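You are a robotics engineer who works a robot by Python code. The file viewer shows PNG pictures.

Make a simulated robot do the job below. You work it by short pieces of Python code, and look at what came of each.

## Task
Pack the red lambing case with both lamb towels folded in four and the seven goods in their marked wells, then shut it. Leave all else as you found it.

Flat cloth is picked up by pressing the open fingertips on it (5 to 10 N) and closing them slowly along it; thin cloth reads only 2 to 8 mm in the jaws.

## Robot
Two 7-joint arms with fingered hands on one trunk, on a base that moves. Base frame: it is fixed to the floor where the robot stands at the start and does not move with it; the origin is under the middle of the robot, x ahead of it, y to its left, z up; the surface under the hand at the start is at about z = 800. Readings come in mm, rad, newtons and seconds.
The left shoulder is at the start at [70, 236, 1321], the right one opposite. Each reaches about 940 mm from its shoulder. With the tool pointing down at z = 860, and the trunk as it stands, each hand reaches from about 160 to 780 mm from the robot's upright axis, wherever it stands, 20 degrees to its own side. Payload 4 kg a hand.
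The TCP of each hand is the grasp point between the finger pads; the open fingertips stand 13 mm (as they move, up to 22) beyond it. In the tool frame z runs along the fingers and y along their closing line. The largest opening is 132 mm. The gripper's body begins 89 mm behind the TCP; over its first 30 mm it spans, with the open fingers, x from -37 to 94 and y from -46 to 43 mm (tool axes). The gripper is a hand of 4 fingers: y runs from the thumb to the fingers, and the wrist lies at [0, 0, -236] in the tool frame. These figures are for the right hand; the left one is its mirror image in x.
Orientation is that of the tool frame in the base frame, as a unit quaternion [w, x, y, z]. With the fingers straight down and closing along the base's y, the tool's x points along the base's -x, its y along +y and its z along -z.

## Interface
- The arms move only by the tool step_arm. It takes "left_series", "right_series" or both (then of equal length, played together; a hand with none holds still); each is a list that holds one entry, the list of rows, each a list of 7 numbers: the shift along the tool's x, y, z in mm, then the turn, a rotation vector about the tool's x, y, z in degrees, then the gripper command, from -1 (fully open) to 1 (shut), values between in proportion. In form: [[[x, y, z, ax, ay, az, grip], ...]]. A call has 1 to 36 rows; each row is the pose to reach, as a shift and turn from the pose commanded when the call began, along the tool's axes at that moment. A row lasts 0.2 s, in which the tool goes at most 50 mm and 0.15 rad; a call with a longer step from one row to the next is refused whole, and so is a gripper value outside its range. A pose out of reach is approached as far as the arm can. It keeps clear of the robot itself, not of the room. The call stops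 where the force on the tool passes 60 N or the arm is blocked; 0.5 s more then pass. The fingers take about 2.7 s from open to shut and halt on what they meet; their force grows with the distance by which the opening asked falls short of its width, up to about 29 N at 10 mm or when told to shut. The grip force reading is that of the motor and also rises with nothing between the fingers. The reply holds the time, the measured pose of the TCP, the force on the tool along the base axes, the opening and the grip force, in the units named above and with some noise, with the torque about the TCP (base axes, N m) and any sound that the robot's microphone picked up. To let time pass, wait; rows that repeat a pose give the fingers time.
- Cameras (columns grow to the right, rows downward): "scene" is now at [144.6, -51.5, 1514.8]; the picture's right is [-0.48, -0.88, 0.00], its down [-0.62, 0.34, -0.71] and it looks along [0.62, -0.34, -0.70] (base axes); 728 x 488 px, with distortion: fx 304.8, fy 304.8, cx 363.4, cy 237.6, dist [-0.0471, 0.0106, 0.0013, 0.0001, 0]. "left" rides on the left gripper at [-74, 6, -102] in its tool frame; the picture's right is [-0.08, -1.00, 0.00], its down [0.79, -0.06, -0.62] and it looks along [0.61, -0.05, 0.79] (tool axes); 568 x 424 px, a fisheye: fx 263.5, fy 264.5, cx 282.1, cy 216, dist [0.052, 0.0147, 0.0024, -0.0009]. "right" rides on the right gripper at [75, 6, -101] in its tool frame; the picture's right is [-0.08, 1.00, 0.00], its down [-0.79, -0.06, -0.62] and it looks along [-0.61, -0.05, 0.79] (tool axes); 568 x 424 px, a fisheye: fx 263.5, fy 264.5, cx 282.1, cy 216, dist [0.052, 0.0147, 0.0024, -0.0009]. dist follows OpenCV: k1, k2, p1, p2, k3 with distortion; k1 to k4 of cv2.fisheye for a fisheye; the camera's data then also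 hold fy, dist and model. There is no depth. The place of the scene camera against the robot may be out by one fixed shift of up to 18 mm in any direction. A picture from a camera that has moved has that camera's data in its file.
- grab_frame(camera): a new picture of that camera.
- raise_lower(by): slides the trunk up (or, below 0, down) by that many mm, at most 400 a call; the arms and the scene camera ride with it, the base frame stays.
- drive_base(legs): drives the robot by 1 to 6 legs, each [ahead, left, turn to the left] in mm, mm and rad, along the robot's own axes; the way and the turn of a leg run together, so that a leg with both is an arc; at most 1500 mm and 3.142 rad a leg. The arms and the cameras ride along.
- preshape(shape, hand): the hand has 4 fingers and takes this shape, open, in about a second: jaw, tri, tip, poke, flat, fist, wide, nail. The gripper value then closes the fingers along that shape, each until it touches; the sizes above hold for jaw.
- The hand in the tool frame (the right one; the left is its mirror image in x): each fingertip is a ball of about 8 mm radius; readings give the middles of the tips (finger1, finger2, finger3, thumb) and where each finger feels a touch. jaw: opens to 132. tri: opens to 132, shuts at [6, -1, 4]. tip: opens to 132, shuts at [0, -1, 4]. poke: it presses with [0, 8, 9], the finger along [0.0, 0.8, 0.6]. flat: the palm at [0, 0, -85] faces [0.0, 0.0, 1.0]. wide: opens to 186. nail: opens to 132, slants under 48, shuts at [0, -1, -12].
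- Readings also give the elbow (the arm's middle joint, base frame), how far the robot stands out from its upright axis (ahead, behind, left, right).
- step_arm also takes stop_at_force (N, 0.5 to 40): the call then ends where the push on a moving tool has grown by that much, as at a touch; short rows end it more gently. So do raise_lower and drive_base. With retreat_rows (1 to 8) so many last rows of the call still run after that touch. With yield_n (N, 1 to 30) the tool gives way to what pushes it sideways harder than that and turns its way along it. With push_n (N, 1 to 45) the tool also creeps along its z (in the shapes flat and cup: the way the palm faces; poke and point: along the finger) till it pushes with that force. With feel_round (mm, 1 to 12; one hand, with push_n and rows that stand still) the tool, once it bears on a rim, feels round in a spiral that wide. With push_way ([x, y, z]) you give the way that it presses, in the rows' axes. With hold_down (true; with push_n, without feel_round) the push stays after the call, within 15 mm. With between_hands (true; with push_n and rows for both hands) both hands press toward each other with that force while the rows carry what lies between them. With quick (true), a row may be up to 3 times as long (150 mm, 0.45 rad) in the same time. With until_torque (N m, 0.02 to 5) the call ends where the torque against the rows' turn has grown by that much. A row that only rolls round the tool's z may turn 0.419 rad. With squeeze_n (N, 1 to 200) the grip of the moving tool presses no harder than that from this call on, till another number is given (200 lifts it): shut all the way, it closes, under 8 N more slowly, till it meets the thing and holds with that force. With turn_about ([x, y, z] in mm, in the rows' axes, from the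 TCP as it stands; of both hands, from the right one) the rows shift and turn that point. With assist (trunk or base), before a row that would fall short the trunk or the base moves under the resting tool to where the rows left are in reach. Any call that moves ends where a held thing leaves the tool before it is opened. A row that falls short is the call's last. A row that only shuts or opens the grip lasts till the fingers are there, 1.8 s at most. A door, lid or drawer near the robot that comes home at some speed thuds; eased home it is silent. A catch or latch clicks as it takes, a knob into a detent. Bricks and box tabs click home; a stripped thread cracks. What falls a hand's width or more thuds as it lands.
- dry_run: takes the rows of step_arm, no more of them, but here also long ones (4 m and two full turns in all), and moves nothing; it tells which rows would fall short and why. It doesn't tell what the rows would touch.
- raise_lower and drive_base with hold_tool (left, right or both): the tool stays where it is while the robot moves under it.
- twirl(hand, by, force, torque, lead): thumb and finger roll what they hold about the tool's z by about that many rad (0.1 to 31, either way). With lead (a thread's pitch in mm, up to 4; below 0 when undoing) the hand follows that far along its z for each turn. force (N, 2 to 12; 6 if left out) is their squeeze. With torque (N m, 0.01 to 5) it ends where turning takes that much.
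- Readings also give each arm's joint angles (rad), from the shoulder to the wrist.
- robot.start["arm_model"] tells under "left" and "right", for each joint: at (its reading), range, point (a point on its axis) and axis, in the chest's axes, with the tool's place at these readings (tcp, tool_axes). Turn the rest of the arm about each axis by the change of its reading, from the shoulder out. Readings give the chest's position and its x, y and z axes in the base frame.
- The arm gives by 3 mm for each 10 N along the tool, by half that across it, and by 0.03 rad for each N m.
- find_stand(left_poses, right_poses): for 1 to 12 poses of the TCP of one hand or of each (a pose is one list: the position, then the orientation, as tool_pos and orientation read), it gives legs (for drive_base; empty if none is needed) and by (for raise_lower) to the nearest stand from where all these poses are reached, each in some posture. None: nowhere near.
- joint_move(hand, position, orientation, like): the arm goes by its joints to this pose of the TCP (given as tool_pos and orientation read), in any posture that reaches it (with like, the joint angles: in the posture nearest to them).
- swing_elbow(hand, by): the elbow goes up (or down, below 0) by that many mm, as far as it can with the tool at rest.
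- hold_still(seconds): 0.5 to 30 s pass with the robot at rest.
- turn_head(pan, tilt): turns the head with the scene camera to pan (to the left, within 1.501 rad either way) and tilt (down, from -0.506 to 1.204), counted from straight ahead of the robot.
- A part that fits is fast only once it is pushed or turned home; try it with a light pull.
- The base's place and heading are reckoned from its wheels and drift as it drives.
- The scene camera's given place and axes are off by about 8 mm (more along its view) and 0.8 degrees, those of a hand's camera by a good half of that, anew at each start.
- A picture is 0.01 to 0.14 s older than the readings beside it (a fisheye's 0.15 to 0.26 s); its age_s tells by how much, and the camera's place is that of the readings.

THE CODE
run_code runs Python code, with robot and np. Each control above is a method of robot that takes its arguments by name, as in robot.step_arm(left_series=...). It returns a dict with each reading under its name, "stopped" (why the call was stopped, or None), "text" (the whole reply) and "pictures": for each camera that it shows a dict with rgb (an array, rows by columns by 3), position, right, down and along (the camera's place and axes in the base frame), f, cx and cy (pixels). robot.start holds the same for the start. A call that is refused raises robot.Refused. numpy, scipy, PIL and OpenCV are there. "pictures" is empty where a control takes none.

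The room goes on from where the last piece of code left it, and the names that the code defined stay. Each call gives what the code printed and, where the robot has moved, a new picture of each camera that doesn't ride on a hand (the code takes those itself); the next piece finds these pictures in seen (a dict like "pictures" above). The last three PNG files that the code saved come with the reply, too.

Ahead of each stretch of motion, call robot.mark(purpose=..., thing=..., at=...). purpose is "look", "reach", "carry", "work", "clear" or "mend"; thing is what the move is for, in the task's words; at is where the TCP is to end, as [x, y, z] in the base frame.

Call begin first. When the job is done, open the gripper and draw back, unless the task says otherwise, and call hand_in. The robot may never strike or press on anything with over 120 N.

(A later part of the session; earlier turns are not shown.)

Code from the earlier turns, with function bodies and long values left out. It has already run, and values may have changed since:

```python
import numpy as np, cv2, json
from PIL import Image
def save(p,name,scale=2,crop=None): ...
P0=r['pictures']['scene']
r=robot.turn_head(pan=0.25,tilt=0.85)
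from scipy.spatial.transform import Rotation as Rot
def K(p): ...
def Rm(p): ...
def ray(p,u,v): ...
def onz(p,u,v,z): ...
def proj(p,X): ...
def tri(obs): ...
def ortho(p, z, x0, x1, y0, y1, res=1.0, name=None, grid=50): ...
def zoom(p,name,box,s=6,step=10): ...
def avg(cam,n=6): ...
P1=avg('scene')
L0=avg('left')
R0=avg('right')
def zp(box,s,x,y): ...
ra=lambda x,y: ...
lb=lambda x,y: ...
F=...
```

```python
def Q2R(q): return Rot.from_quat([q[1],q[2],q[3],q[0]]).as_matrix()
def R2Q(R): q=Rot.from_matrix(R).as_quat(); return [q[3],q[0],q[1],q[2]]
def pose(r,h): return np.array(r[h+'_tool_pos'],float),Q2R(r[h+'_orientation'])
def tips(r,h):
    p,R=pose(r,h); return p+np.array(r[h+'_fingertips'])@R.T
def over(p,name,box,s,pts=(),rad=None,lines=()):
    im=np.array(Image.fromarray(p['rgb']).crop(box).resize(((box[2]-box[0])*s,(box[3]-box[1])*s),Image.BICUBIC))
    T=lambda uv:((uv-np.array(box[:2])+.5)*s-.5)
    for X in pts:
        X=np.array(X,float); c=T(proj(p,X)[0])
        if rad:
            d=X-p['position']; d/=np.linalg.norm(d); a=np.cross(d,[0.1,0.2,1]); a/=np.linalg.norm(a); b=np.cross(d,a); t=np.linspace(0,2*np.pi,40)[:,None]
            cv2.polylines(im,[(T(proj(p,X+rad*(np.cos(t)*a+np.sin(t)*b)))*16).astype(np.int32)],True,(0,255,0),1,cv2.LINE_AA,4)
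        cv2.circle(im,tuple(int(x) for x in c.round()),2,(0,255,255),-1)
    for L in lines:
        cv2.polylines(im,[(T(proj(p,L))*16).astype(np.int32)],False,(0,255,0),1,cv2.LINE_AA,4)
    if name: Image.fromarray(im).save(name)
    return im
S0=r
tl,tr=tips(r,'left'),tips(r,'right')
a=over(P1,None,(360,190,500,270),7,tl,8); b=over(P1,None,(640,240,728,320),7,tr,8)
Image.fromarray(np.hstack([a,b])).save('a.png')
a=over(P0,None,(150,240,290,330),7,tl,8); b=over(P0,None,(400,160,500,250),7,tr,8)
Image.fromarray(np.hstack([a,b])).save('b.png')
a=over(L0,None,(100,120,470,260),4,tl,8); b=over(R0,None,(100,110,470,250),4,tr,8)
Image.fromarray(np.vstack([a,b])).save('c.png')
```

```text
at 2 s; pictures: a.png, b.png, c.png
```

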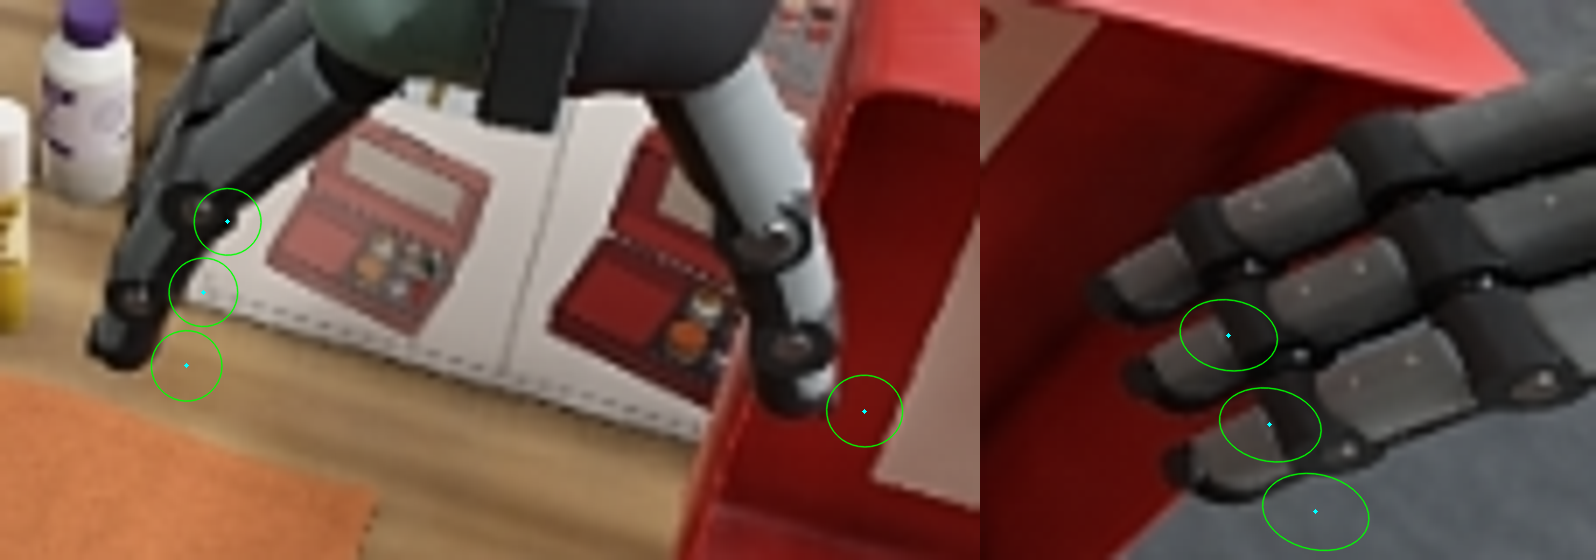

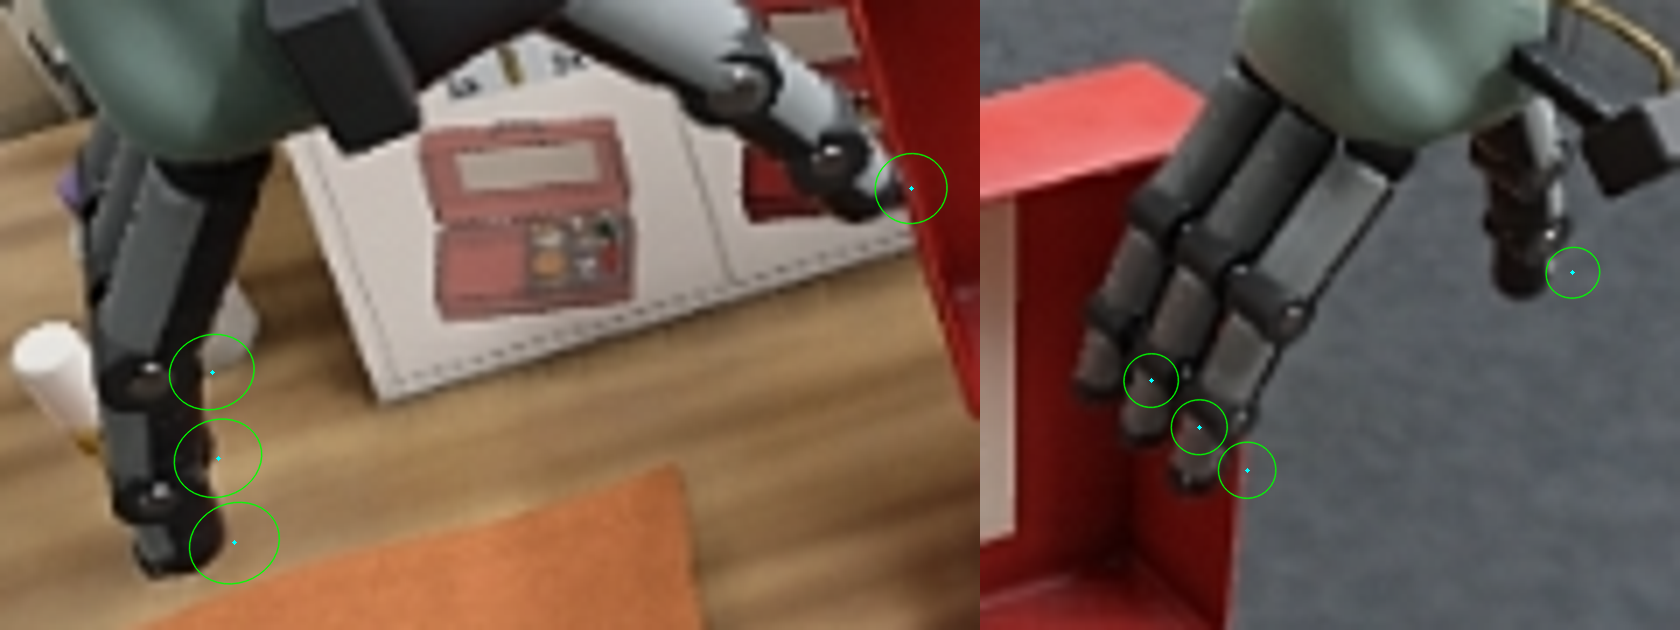

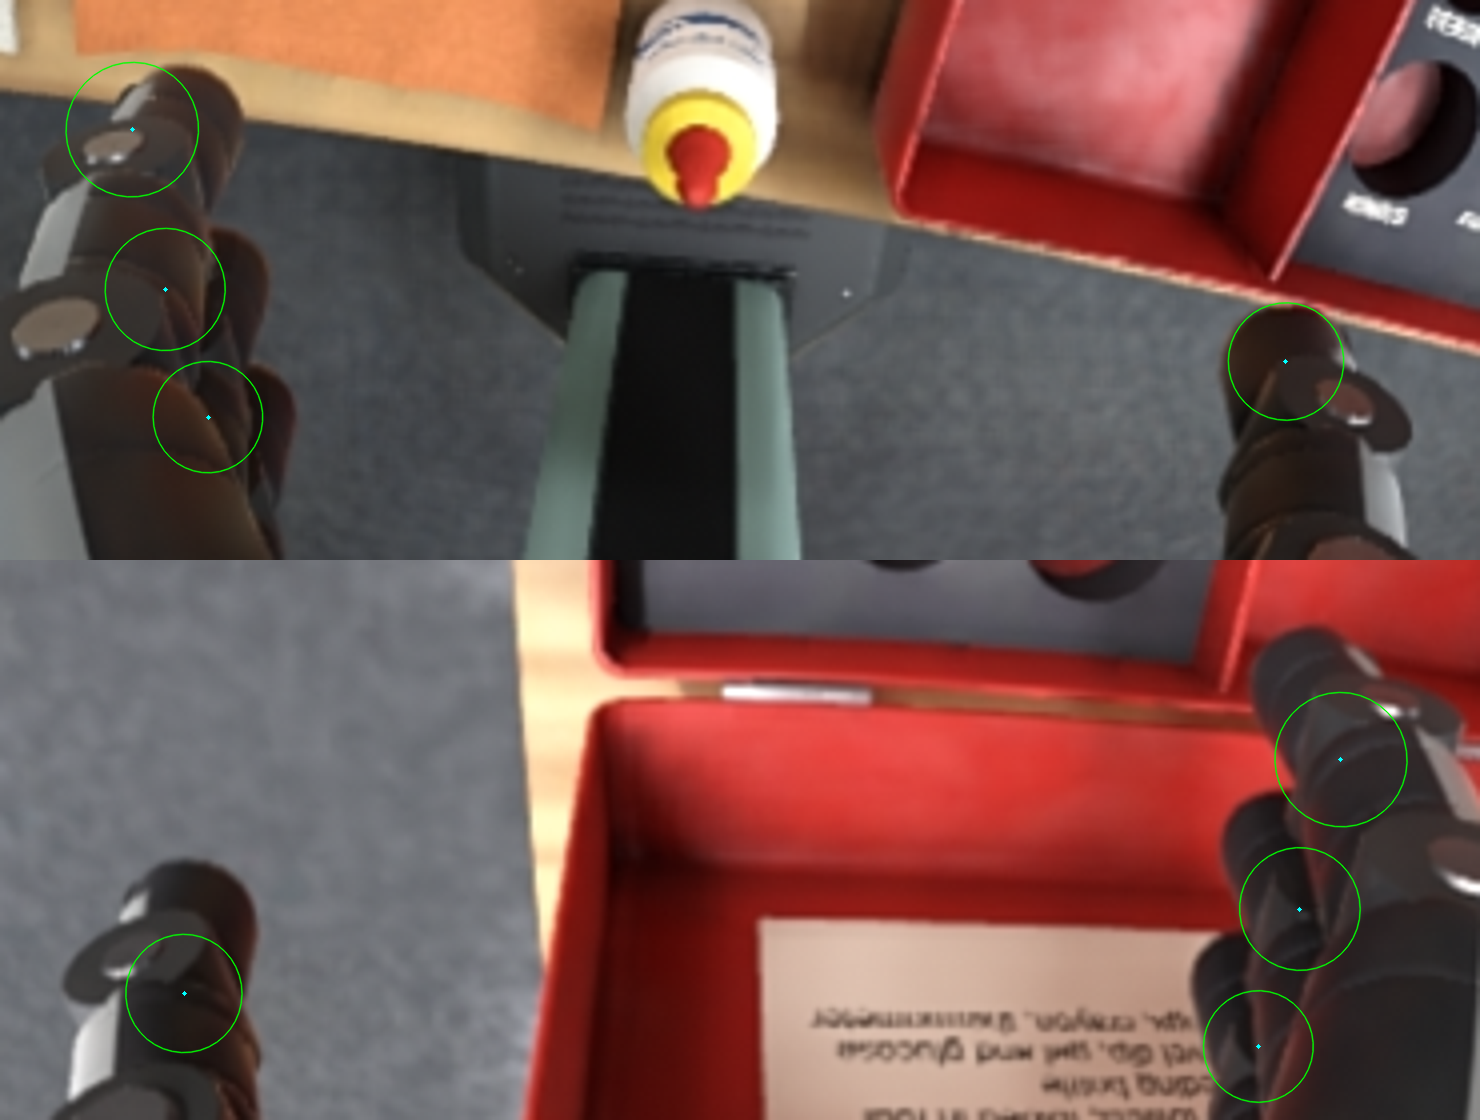

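```python
from scipy.optimize import least_squares
from scipy.ndimage import map_coordinates, gaussian_filter1d
def samp(p,X):
    uv=proj(p,X.reshape(-1,3)); 
    c=np.stack([map_coordinates(p['rgb'][...,k].astype(float),[uv[:,1],uv[:,0]],order=1,mode='constant',cval=np.nan) for k in range(3)],-1)
    return c.reshape(X.shape[:-1]+(3,))
def fitrim(p,c,r,z,span=6,n=72,fixr=False,mask=None,iters=3):
    c=np.array(c[:2],float)
    for it in range(iters):
        th=np.linspace(0,2*np.pi,n,endpoint=False); rr=np.arange(r-span,r+span+.01,.2)
        X=np.stack([c[0]+np.outer(np.cos(th),rr),c[1]+np.outer(np.sin(th),rr),np.full((n,len(rr)),z)],-1)
        C=samp(p,X); pts=[]
        for i in range(n):
            if np.isnan(C[i]).any(): continue
            if mask is not None and not mask(th[i]): continue
            g=gaussian_filter1d(C[i],3,axis=0,order=1); s=g[:,1]+g[:,2]
            j=np.argmax(s)
            if 2<j<len(rr)-3 and s[j]>0.4 and C[i,min(j+12,len(rr)-1)].max()<190: pts.append(c+rr[j]*np.array([np.cos(th[i]),np.sin(th[i])]))
        pts=np.array(pts)
        if len(pts)<12: return None
        f=least_squares(lambda x:np.hypot(*(pts-x[:2]).T)-(r if fixr else x[2]),[c[0],c[1],r],loss='cauchy',f_scale=.5)
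        c=f.x[:2]; r=r if fixr else f.x[2]; span=max(3.5,span*.7)
    res=np.abs(f.fun); return c,r,int((res<1).sum()),float(np.median(res))
pa=lambda x,y:(P1,)+zp((420,170),4,x,y)
pb=lambda x,y:(P0,)+zp((250,160),5,x,y)
init={'FEED':([ra(580,401),lb(855,536),pa(523,686),pb(684,693)],31),'NAVEL':([ra(385,385),lb(996,602),pa(659,725),pb(805,648)],24),'GEL':([ra(201,375),lb(1097,655),pa(786,762),pb(909,610)],19),
'RINGS':([ra(597,148),lb(765,762),pa(543,847),pb(778,832)],38),'GLUC':([ra(374,106),lb(902,824),pa(702,906),pb(918,783)],22),'CRAYON':([ra(189,187),lb(1028,797),pa(819,887),pb(984,697)],15),'TEMP':([ra(193,18),lb(961,908),pa(838,1000),pb(1046,780)],12)}
for p,n,cam in((P0,'P0','scene'),(P1,'P1','scene'),(L0,'L0','left'),(R0,'R0','right')): p['name']=n; p['cam']=cam; p['stand']=0
OBS=[]  # (pic, landmark, u, v, sigma)
for k,(os_,r0) in init.items():
    for p,u,v in os_:
        c=onz(p,u,v,838); f=fitrim(p,c,r0,838)
        print(k,p['name'],c.round(1)[:2],f)
        if f and f[2]>30:
            uv=proj(p,[f[0][0],f[0][1],838])[0]; OBS.append((p,k,uv[0],uv[1],0.4 if f[2]>50 else 0.8))
```

```text
FEED R0 [ 502.6 -339.8] (array([ 503.66416395, -339.45131689]), np.float64(29.384200776996238), 63, 0.13106609016076476)
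FEED L0 [ 502.3 -334.3] (array([ 502.07394878, -337.70265024]), np.float64(29.86719604777614), 47, 0.14903279602879493)
FEED P1 [ 516.6 -323.5] (array([ 517.88993826, -322.99401829]), np.float64(30.028088079916813), 51, 0.29601006666612406)
FEED P0 [ 517.7 -325.4] (array([ 518.71675454, -326.22198936]), np.float64(29.680915705836572), 47, 0.319915926262194)
NAVEL R0 [ 495.6 -410.7] (array([ 495.81318883, -410.78317966]), np.float64(23.61346563650559), 63, 0.10561353067584278)
NAVEL L0 [ 493.7 -409.9] (array([ 493.27904365, -410.00303677]), np.float64(23.649828902634678), 63, 0.3047151653801272)
NAVEL P1 [ 510.7 -396.4] (array([ 510.85097965, -395.96073605]), np.float64(24.28911488537731), 57, 0.3464530650889195)
NAVEL P0 [ 510.7 -398. ] (array([ 510.84749942, -398.08664354]), np.float64(24.36133177338838), 48, 0.45653993920660163)
GEL R0 [ 488.3 -474.1] (array([ 488.72120988, -474.53244301]), np.float64(18.808352221973887), 63, 0.12217424736820703)
GEL L0 [ 485.8 -474.1] (array([ 485.12059402, -473.7471357 ]), np.float64(18.81975763108142), 66, 0.31386864315520313)
GEL P1 [ 504.9 -462.3] (array([ 504.37547412, -461.44194453]), np.float64(19.2997604494456), 65, 0.2919608936158724)
GEL P0 [ 503.9 -463.2] (array([ 504.06165413, -463.21285988]), np.float64(19.214943604368933), 59, 0.3846322358598986)
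RINGS R0 [ 414.5 -337.9] (array([ 414.65014527, -337.27175633]), np.float64(35.44429440086932), 66, 0.11624536222432624)
RINGS L0 [ 412.9 -331.8] (array([ 412.3645874 , -334.34932106]), np.float64(35.92108158245243), 44, 0.3405002861402764)
RINGS P1 [ 426.4 -322.2] (array([ 426.09869057, -320.63285462]), np.float64(37.734203684853796), 46, 0.6210743707117885)
RINGS P0 [ 426.4 -323.1] (array([ 426.38205203, -322.99517103]), np.float64(37.84643608349402), 38, 0.7635259872327254)
GLUC R0 [ 401.5 -412. ] (array([ 401.42065677, -411.99889136]), np.float64(21.2574070201655), 70, 0.100046482000824)
GLUC L0 [ 398.5 -410.5] (array([ 398.10543427, -410.21202737]), np.float64(21.05857403287049), 62, 0.3055657535801881)
GLUC P1 [ 414.8 -399. ] (array([ 414.93611337, -398.79897052]), np.float64(21.758070711214437), 66, 0.30660606162775395)
GLUC P0 [ 414.9 -400.2] (array([ 415.60659742, -401.06497873]), np.float64(21.651744156631278), 64, 0.30070924324337867)
CRAYON R0 [ 424.4 -472.8] (array([ 424.36614988, -472.98080395]), np.float64(14.981286486665082), 65, 0.09946024883994387)
CRAYON L0 [ 421.2 -472.1] (array([ 420.614387  , -471.94571786]), np.float64(14.748339870310318), 61, 0.301086471768957)
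CRAYON P1 [ 438.7 -461.7] (array([ 438.92079307, -461.19886342]), np.float64(15.210513616728447), 67, 0.2945091415082697)
CRAYON P0 [ 438.9 -462.7] (array([ 439.4015423 , -462.60514448]), np.float64(14.895587783613523), 63, 0.416270633059443)
TEMP R0 [ 370.4 -467. ] (array([ 370.2062011 , -467.10074376]), np.float64(11.00110004235285), 45, 0.09968369438239577)
TEMP L0 [ 366.2 -465.2] (array([ 366.08530644, -464.9448827 ]), np.float64(10.895746105496668), 55, 0.49722963525916164)
TEMP P1 [ 384.2 -455.9] (array([ 383.80721116, -455.63993781]), np.float64(11.403333974604406), 65, 0.2988270065954346)
TEMP P0 [ 384.7 -458. ] (array([ 384.07110758, -457.51152804]), np.float64(11.092497850813913), 56, 0.2800795021365534)
at 2 s; pictures: none, as the robot has not moved
```

```python
zoom(P1,'a.png',(160,200,430,390),5)
zoom(L0,'b.png',(0,60,300,190),5)
zoom(P0,'c.png',(0,290,310,488),4)
```

```text
at 2 s; pictures: a.png, b.png, c.png
```

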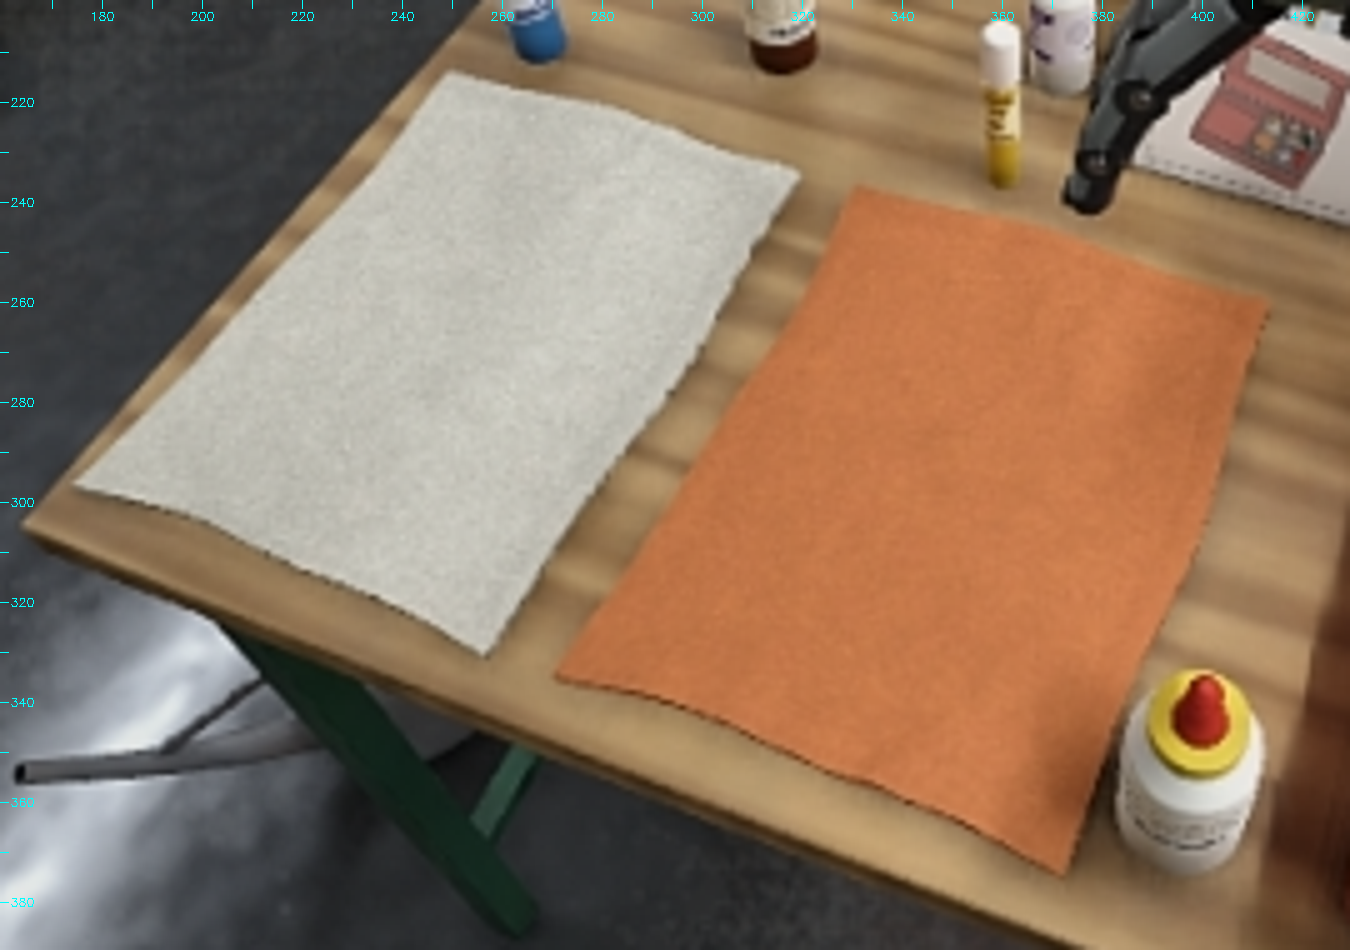

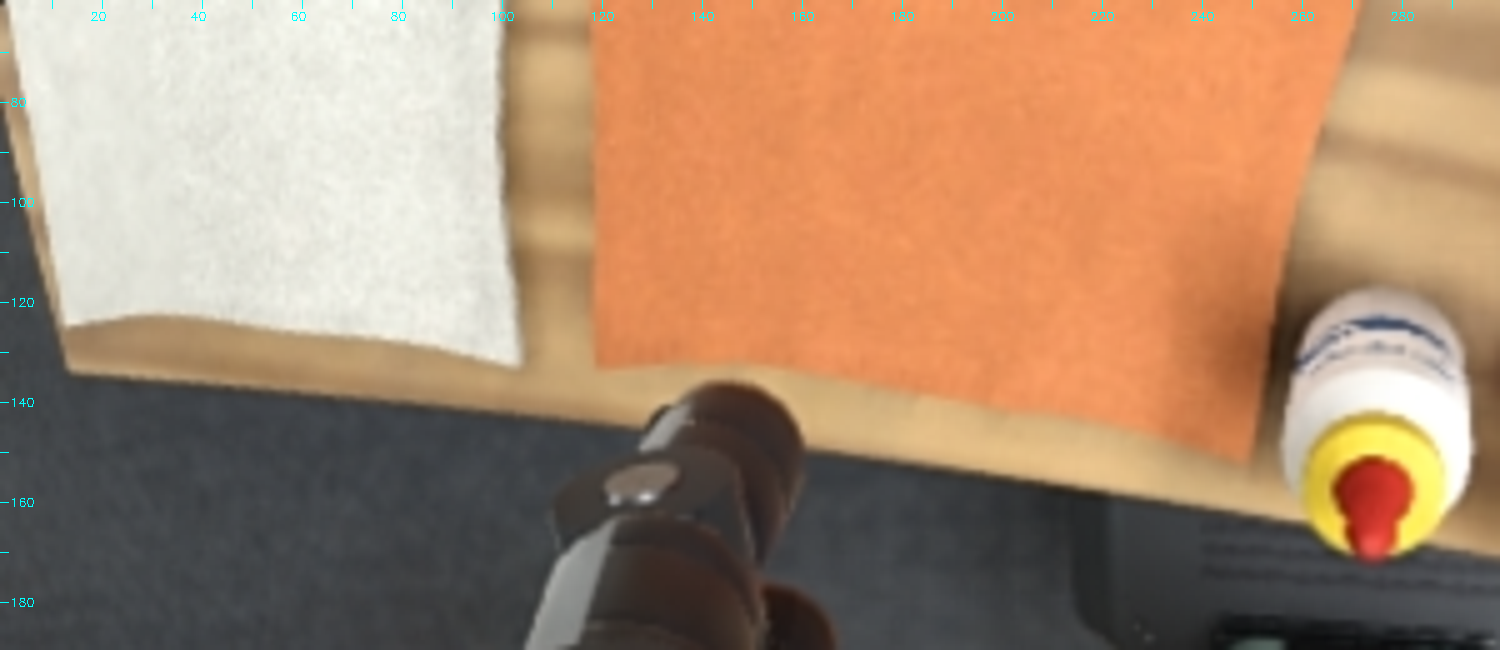

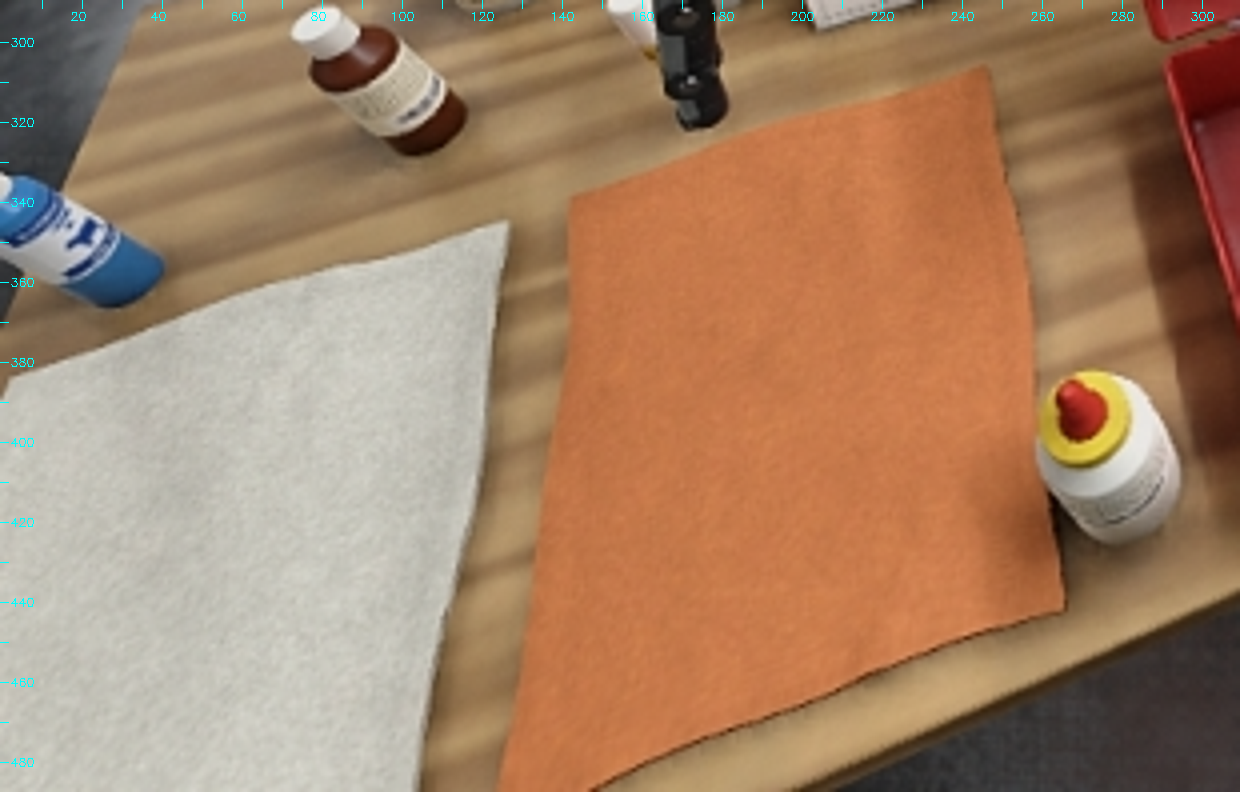

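```python
def add(p,box,s,d,sig=0.6):
    for k,(x,y) in d.items(): OBS.append((p,k)+zp(box,s,x,y)+(sig,))
add(P1,(160,200),5,dict(wNL=(73,485),wNR=(486,657),wFR=(801,175),wFL=(447,71),oNL=(554,676),oNR=(1066,875),oFR=(1270,300),oFL=(856,185),tNL=(20,522),teat=(1207,688)))
add(L0,(0,60),5,dict(wNL=(64,326),wNR=(523,368),oNL=(596,368),oNR=(1251,464),tNL=(68,372),teat=(1372,541)))
add(P0,(0,290),4,dict(wFR=(510,220),wFL=(8,379),oFL=(569,198),oFR=(988,65),oNR=(1064,609),teat=(1070,391)))
add(R0,(400,150),4,dict(oFL=(647,176)),1.0)
add(R0,(230,0),4,dict(hR0=(204,571),hR1=(352,578),hL1=(1012,636),divB=(706,570)))
add(L0,(300,0),5,dict(hR0=(1238,560),hR1=(1163,513),hL1=(494,174),hL0=(652,236),divB=(864,372)))
add(P1,(420,170),4,dict(hR0=(805,634),hR1=(707,609),hL1=(212,468),hL0=(294,490),divB=(451,562)))
add(P0,(250,160),5,dict(hR0=(858,496),hR1=(784,517),hL1=(288,681),hL0=(381,653),divB=(562,621),tNR=(1268,932)))
TOBS=[]
def addtip(p,r,h,box,s,d,sig):
    pos,R=pose(r,h)
    for i,(x,y) in d.items(): TOBS.append((p,pos,R,np.array(r[h+'_fingertips'][i]),i)+zp(box,s,x,y)+(sig,))
addtip(P1,S0,'left',(360,190),7,{2:(121,338),3:(795,383)},1.0)
addtip(P1,S0,'right',(640,240),7,{2:(148,290),1:(185,375),0:(225,465)},1.2)
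addtip(P0,S0,'left',(150,240),7,{2:(178,537),3:(868,187)},1.0)
addtip(P0,S0,'right',(400,160),7,{2:(122,378),1:(168,420),0:(214,467),3:(538,272)},1.0)
addtip(L0,S0,'left',(100,120),4,{0:(180,128),1:(212,285),2:(244,418),3:(1280,362)},1.5)
addtip(R0,S0,'right',(100,110),4,{0:(1313,128),1:(1277,290),2:(1243,428),3:(196,360)},1.5)
CAL={'scene':np.zeros(6),'left':np.zeros(6),'right':np.zeros(6),'shift':np.zeros(3),'tipoff':np.zeros(3)}
STAND={0:np.zeros(3)}   # drift of reckoned frame: dx,dy,dyaw(deg) about the robot's place
def corr(p,cal=None,stand=None,world=True,jit=None):
    cal=cal or CAL; stand=stand or STAND
    R=Rm(p); c=cal[p['cam']].copy()
    if jit is not None: c=c+jit
    pos=np.array(p['position'],float)+R@c[:3]; R=R@Rot.from_rotvec(np.radians(c[3:])).as_matrix()
    if p['cam']=='scene': pos=pos+Rot.from_euler('z',p.get('heading',0)).apply(cal['shift'])
    if world and p['stand']!=0:
        s=stand[p['stand']]; Rz=Rot.from_euler('z',np.radians(s[2])).as_matrix(); b=np.r_[p['base'][:2],0]
        pos=Rz@(pos-b)+b+np.r_[s[:2],0]; R=Rz@R
    q=dict(p); q['position']=pos; q['right'],q['down'],q['along']=R.T; return q
LM={}
ZG={'foam':['FEED','NAVEL','GEL','RINGS','GLUC','CRAYON','TEMP'],'cloth':['wNL','wNR','wFR','wFL','oNL','oNR','oFR','oFL'],'table':['tNL','tNR'],'hinge':['hR0','hR1','hL0','hL1']}
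ZV={'foam':838.,'cloth':802.,'table':800.,'hinge':880.}
def BA(verbose=True):
    names=sorted({o[1] for o in OBS}); zg={k:g for g,l in ZG.items() for k in l}
    for k in names:
        if k not in LM:
            o=[(corr(a[0]),a[2],a[3]) for a in OBS if a[1]==k]
            LM[k]=onz(*o[0],ZV[zg[k]]) if k in zg else tri(o)[0]
    pics={}
    for o in OBS+TOBS: pics[o[0]['name']]=o[0]
    pn=sorted(pics); sn=[s for s in STAND if s!=0]; gn=list(ZV)
    x0=np.r_[CAL['scene'],CAL['left'],CAL['right'],CAL['shift'],CAL['tipoff'],[ZV[g] for g in gn],np.ravel([STAND[s] for s in sn]),np.zeros(6*len(pn)),np.ravel([LM[k] for k in names])]
    def un(x):
        cal={'scene':x[:6],'left':x[6:12],'right':x[12:18],'shift':x[18:21],'tipoff':x[21:24]}; i=24
        zv=dict(zip(gn,x[i:i+len(gn)])); i+=len(gn)
        st={0:np.zeros(3)}
        for s in sn: st[s]=x[i:i+3]; i+=3
        jit={n:x[i+6*j:i+6*j+6] for j,n in enumerate(pn)}; i+=6*len(pn)
        return cal,zv,st,jit,{k:x[i+3*j:i+3*j+3] for j,k in enumerate(names)}
    byp={n:[o for o in OBS if o[0]['name']==n] for n in pn}; byt={n:[o for o in TOBS if o[0]['name']==n] for n in pn}
    def f(x,rep=False):
        cal,zv,st,jit,lm=un(x); res=[]
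        for n in pn:
            if byp[n]:
                q=corr(pics[n],cal,st,jit=jit[n]); os_=byp[n]
                e=proj(q,[lm[o[1]] for o in os_])-np.array([o[2:4] for o in os_]); res.append((e/np.array([o[4] for o in os_])[:,None]).ravel())
                if rep: print(n,'rms',np.sqrt((e**2).mean()).round(2),{o[1]:ee.round(1).tolist() for o,ee in zip(os_,e) if np.abs(ee).max()>1.2})
            if byt[n]:
                q=corr(pics[n],cal,st,world=False,jit=jit[n] if pics[n]['cam']=='scene' else None); os_=byt[n]; t=cal['tipoff']
                X=[o[1]+o[2]@(o[3]+np.array([0,t[0] if o[4]<3 else -t[1],t[2]])) for o in os_]
                e=proj(q,X)-np.array([o[5:7] for o in os_]); res.append((e/np.array([o[7] for o in os_])[:,None]).ravel())
                if rep: print(n,'tips',e.round(1).tolist())
            res.append(jit[n]/np.array([.5,.5,.5,.07,.07,.07]))
        res+= [cal['scene']/np.array([5,5,8,.6,.6,.6]),cal['left']/np.array([3,3,5,.4,.4,.4]),cal['right']/np.array([3,3,5,.4,.4,.4]),cal['shift']/9,cal['tipoff']/1.5]
        res.append([(lm[k][2]-zv[zg[k]])/.3 for k in names if k in zg]); res.append([(zv['cloth']-zv['table']-2)/1,(zv['table']-ZT[0])/ZT[1]])
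        for s in sn: res.append(st[s]/np.array([30,30,3]))
        return np.concatenate([np.ravel(a) for a in res])
    s=least_squares(f,x0,loss='soft_l1',f_scale=2.0,x_scale='jac'); cal,zv,st,jit,lm=un(s.x)
    if verbose: f(s.x,True)
    CAL.update({k:v.copy() for k,v in cal.items()}); ZV.update(zv); STAND.update(st); LM.update(lm)
    if verbose:
        print({k:v.round(2).tolist() for k,v in CAL.items()}); print({k:round(float(v),1) for k,v in ZV.items()},{k:v.round(2).tolist() for k,v in STAND.items()}); print({k:v.round(1).tolist() for k,v in lm.items()})
ZT=[800,5]
BA()
```

```text
L0 rms 0.19 {}
L0 tips [[0.3, 1.0], [-1.2, 0.2], [-0.1, -2.1], [0.2, 0.6]]
P0 rms 0.3 {}
P0 tips [[0.7, 0.3], [-1.0, -0.2], [-0.5, 0.3], [-0.4, 0.8], [-0.3, 0.1], [0.1, -0.2]]
P1 rms 0.25 {}
P1 tips [[0.6, 0.5], [-0.3, -0.3], [0.3, 0.0], [0.6, 0.2], [1.0, -0.8]]
R0 rms 0.22 {}
R0 tips [[0.1, 1.7], [0.3, -1.6], [-0.3, -1.4], [-0.2, 2.2]]
{'scene': [4.08, 4.86, -8.07, 0.46, 0.24, 0.39], 'left': [-4.1, -0.61, -5.63, -0.03, 0.48, -0.43], 'right': [-0.26, 8.13, -3.54, -0.01, 0.17, 0.08], 'shift': [-1.95, -7.75, -3.61], 'tipoff': [0.02, 0.57, 1.44]}
{'foam': 841.0, 'cloth': 804.2, 'table': 801.8, 'hinge': 882.2} {0: [0.0, 0.0, 0.0]}
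{'CRAYON': [428.9, -472.6, 841.0], 'FEED': [509.3, -336.8, 840.9], 'GEL': [494.0, -473.9, 841.0], 'GLUC': [405.6, -410.7, 841.0], 'NAVEL': [501.3, -409.3, 841.0], 'RINGS': [418.8, -334.5, 840.9], 'TEMP': [373.9, -466.6, 841.0], 'divB': [563.6, -292.2, 869.1], 'hL0': [582.1, -199.3, 882.2], 'hL1': [586.8, -150.2, 882.2], 'hR0': [551.6, -476.7, 882.2], 'hR1': [556.8, -427.2, 882.2], 'oFL': [724.4, 258.0, 804.1], 'oFR': [695.0, -3.4, 804.2], 'oNL': [386.5, 303.3, 804.2], 'oNR': [354.7, 42.9, 804.2], 'tNL': [395.1, 616.8, 801.8], 'tNR': [268.0, -529.0, 801.8], 'teat': [396.1, -2.8, 936.8], 'wFL': [757.6, 555.6, 804.2], 'wFR': [725.5, 292.8, 804.2], 'wNL': [419.9, 601.9, 804.2], 'wNR': [387.0, 338.9, 804.2]}
at 2 s; pictures: none, as the robot has not moved
```

```python
cP0,cP1,cL0,cR0=[corr(p) for p in(P0,P1,L0,R0)]
def circ(c,r,z,n=40):
    t=np.linspace(0,2*np.pi,n); return np.c_[c[0]+r*np.cos(t),c[1]+r*np.sin(t),np.full(n,z)]
def standing(p,ub,vb,ut,vt,r,z0=801):
    # lowest outline point of the foot, centre of the top face
    X=onz(p,ub,vb,z0); d=X[:2]-p['position'][:2]; d/=np.linalg.norm(d); c=X[:2]+d*r
    o,dd=ray(p,ut,vt); t=((c-o[:2])@dd[:2])/(dd[:2]@dd[:2]); T=o+t*dd
    return c.round(1),(T[2]-z0).round(1),(T[:2]-c).round(1)
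z1=lambda x,y:zp((240,150),7,x,y)
for k,b,t,r_ in(('gel',(200,438),(133,209),15.5),('navel',(540,452),(507,229),20),('jar',(706,332),(697,163),31),('gluc',(925,487),(932,287),18),('temp',(844,614),(841,396),8)):
    print(k,standing(cP1,*z1(*b),*z1(*t),r_))
# case rim corners
pa2=lambda x,y:(cP1,)+zp((420,170),4,x,y); pb2=lambda x,y:(cP0,)+zp((250,160),5,x,y); ra2=lambda x,y:(cR0,)+zp((230,0),4,x,y); lb2=lambda x,y:(cL0,)+zp((300,0),5,x,y)
print('rim FR',tri([pa2(888,668),pb2(928,483),ra2(80,549),lb2(1274,602)]))
print('rim NR',tri([pa2(1001,1137),pb2(1183,806),lb2(990,1066)]))
print('rim NL',tri([pa2(62,818),pb2(342,1161),lb2(124,866)]))
print('rim FL',tri([pa2(135,462),pb2(210,727),lb2(338,152),ra2(1083,630)]))
print('divF',tri([pa2(448,940),pb2(750,985),lb2(592,948)]))
print('lid top L rim',tri([pa2(250,134),pb2(97,320)]))
print('handle foot L',tri([pa2(580,160),pb2(422,183)]),'R',tri([pa2(803,210),pb2(623,132)]))
zoom(R0,'a.png',(200,180,568,360),4)
ortho(cP1,801,200,1050,-600,700,1.0,'b.png')
```

```text
gel (array([795.7, 509. ]), np.float64(125.4), array([ 1.6, -2.1]))
navel (array([830.4, 345.2]), np.float64(117.6), array([ 0.6, -1.2]))
jar (array([943.3, 294.9]), np.float64(80.8), array([ 0.7, -1.9]))
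gluc (array([850. , 156.8]), np.float64(105.4), array([ 0.2, -1. ]))
temp (array([754.1, 172.4]), np.float64(123.0), array([ 0.1, -0.3]))
rim FR (array([ 542.54741298, -518.81440473,  876.01219853]), [2.5, 1.2, 0.4, 1.1])
rim NR (array([ 319.1473003 , -493.01786148,  877.68021545]), [1.3, 1.1, 0.2])
rim NL (array([364.01462131, -83.44704215, 878.74270651]), [2.4, 1.5, 1.2])
rim FL (array([ 584.06290027, -107.25795983,  877.56907742]), [1.4, 0.7, 0.6, 0.6])
divF (array([ 348.88519019, -266.63007091,  873.1156693 ]), [0.7, 0.7, 1.0])
lid top L rim (array([ 663.11748048, -119.49677119, 1077.49104337]), [0.2, 0.2])
handle foot L (array([ 653.42401786, -272.21039484, 1101.81514874]), [0.3, 0.3]) R (array([ 636.65305365, -367.77833412, 1107.1065703 ]), [0.1, 0.1])
at 2 s; pictures: a.png, b.png
```

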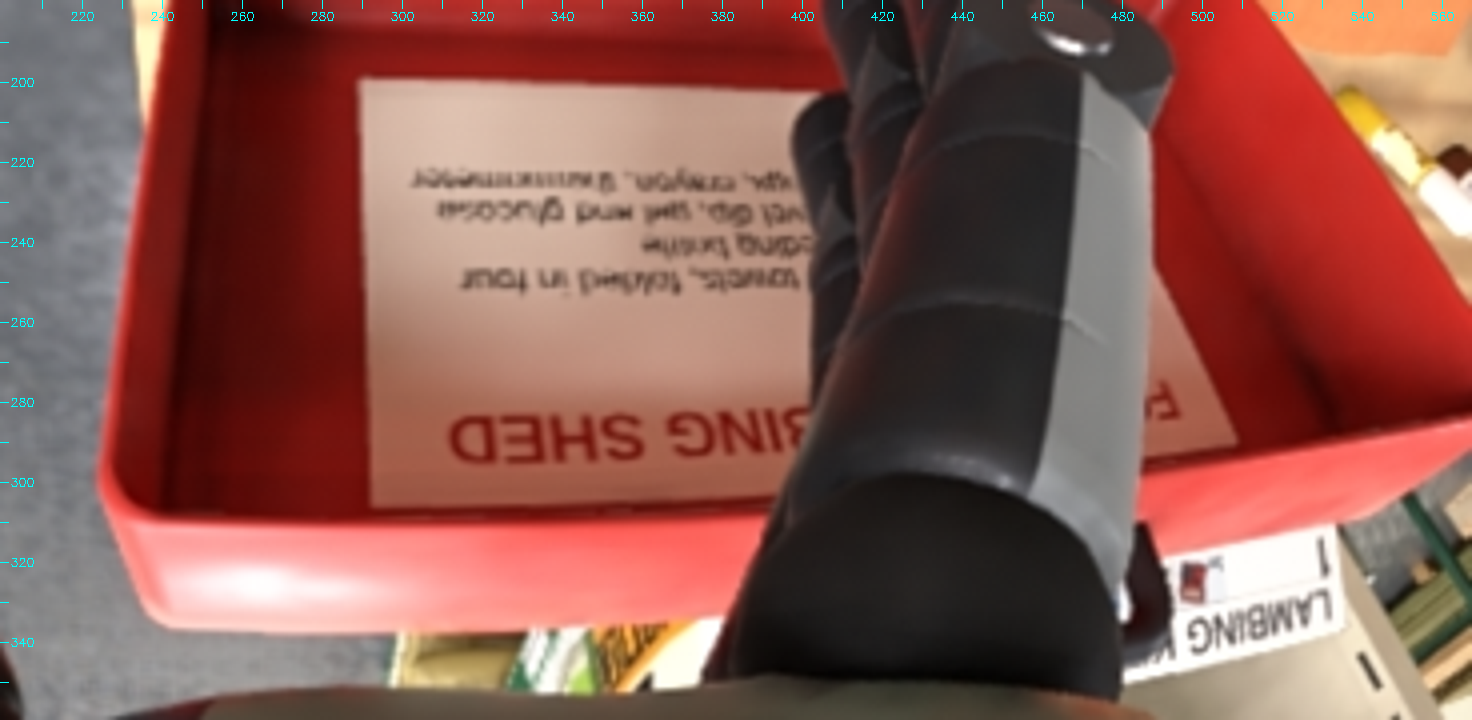

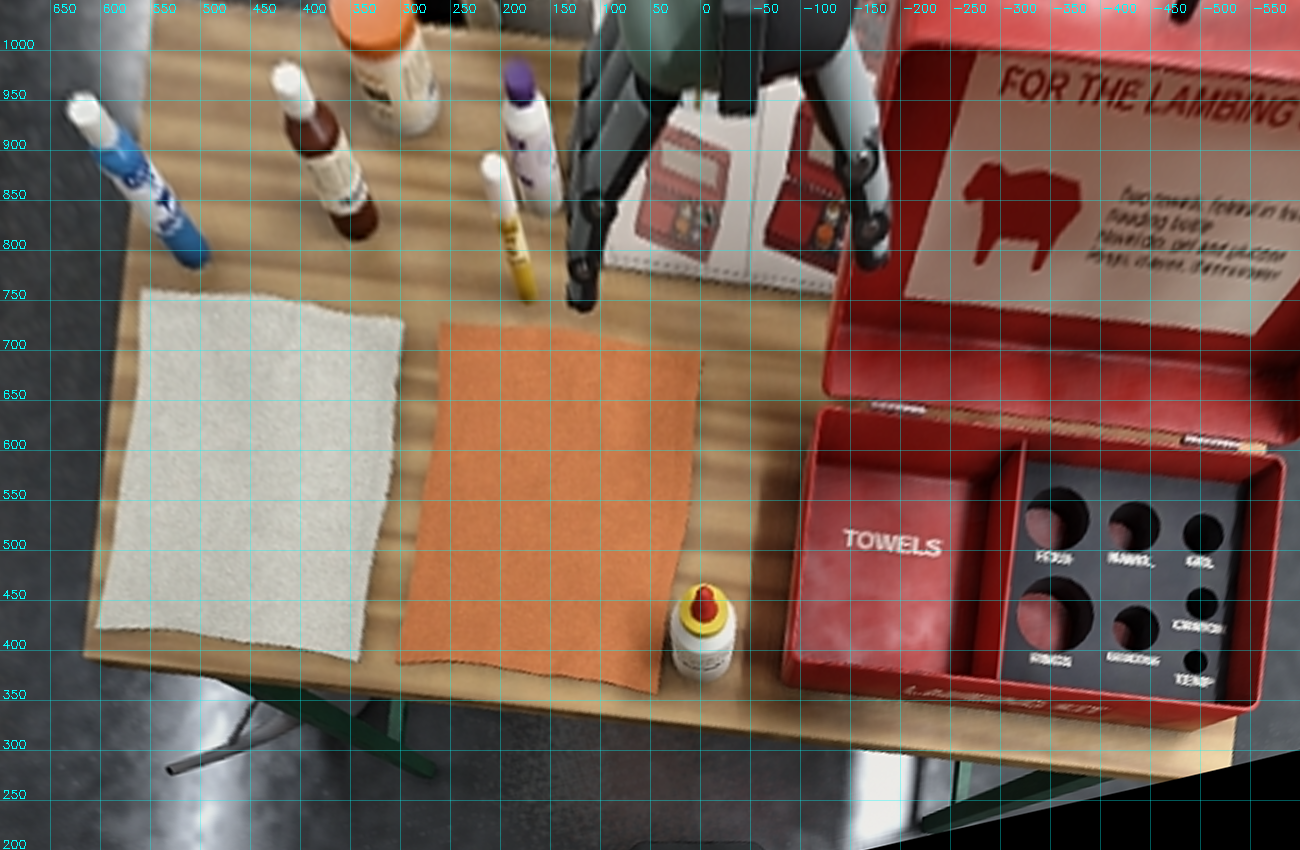

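```python
def lathe(c,prof,z0=801): return [circ(c,r_,z0+h) for r_,h in prof]
G={'feed':dict(c=[396,-3],prof=[(26,0),(26,85),(19.5,104),(19.5,113),(10,114),(5,135)]),
'gel':dict(c=[796,508],prof=[(15.5,0),(15.5,96),(11.5,104),(11.5,125)]),
'navel':dict(c=[830.5,344.5],prof=[(20,0),(20,85),(12,100),(12,118)]),
'jar':dict(c=[943.5,294],prof=[(32,0),(32.5,68),(32.5,80)]),
'gluc':dict(c=[850,156.5],prof=[(18,0),(18,78),(11,90),(11,105)]),
'temp':dict(c=[754,172.3],prof=[(8,0),(8.5,90),(8.5,123)])}
ls=sum([lathe(g['c'],g['prof']) for k,g in G.items() if k!='feed'],[])
over(cP1,'a.png',(245,160,390,245),10,lines=ls)
ls=lathe(G['feed']['c'],G['feed']['prof'])
Image.fromarray(np.hstack([over(cP1,None,(375,325,425,385),10,lines=ls),over(cP0,None,(250,373,300,433),10,lines=ls),over(cL0,None,(250,115,300,175),10,lines=ls)])).save('b.png')
print('left leg foot',onz(cP1,263,386,0),'top',onz(cP1,212,327,680))
print('right leg foot',onz(cP0,430,427,0))
print('base front L0', onz(cL0,270,189,300), onz(cL0,216,180,300),onz(cL0,324,184,300), 'P1',onz(cP1,348,450,300),onz(cP1,410,466,300))
print('table far left',onz(cP1,*z1(340,104),801))
```

```text
left leg foot [428.16662518 567.46346017   0.        ] top [409.33324823 532.32501808 680.        ]
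right leg foot [ 310.14725171 -489.52459493    0.        ]
base front L0 [-43.9790692    0.48539607 300.        ] [-16.80850086 232.2050058  300.        ] [   1.9225126  -225.50286377  300.        ] P1 [254.39944511  93.28796306 300.        ] [ 259.51819845 -112.65549867  300.        ]
table far left [1054.90325471  543.95894193  801.        ]
at 2 s; pictures: a.png, b.png
```

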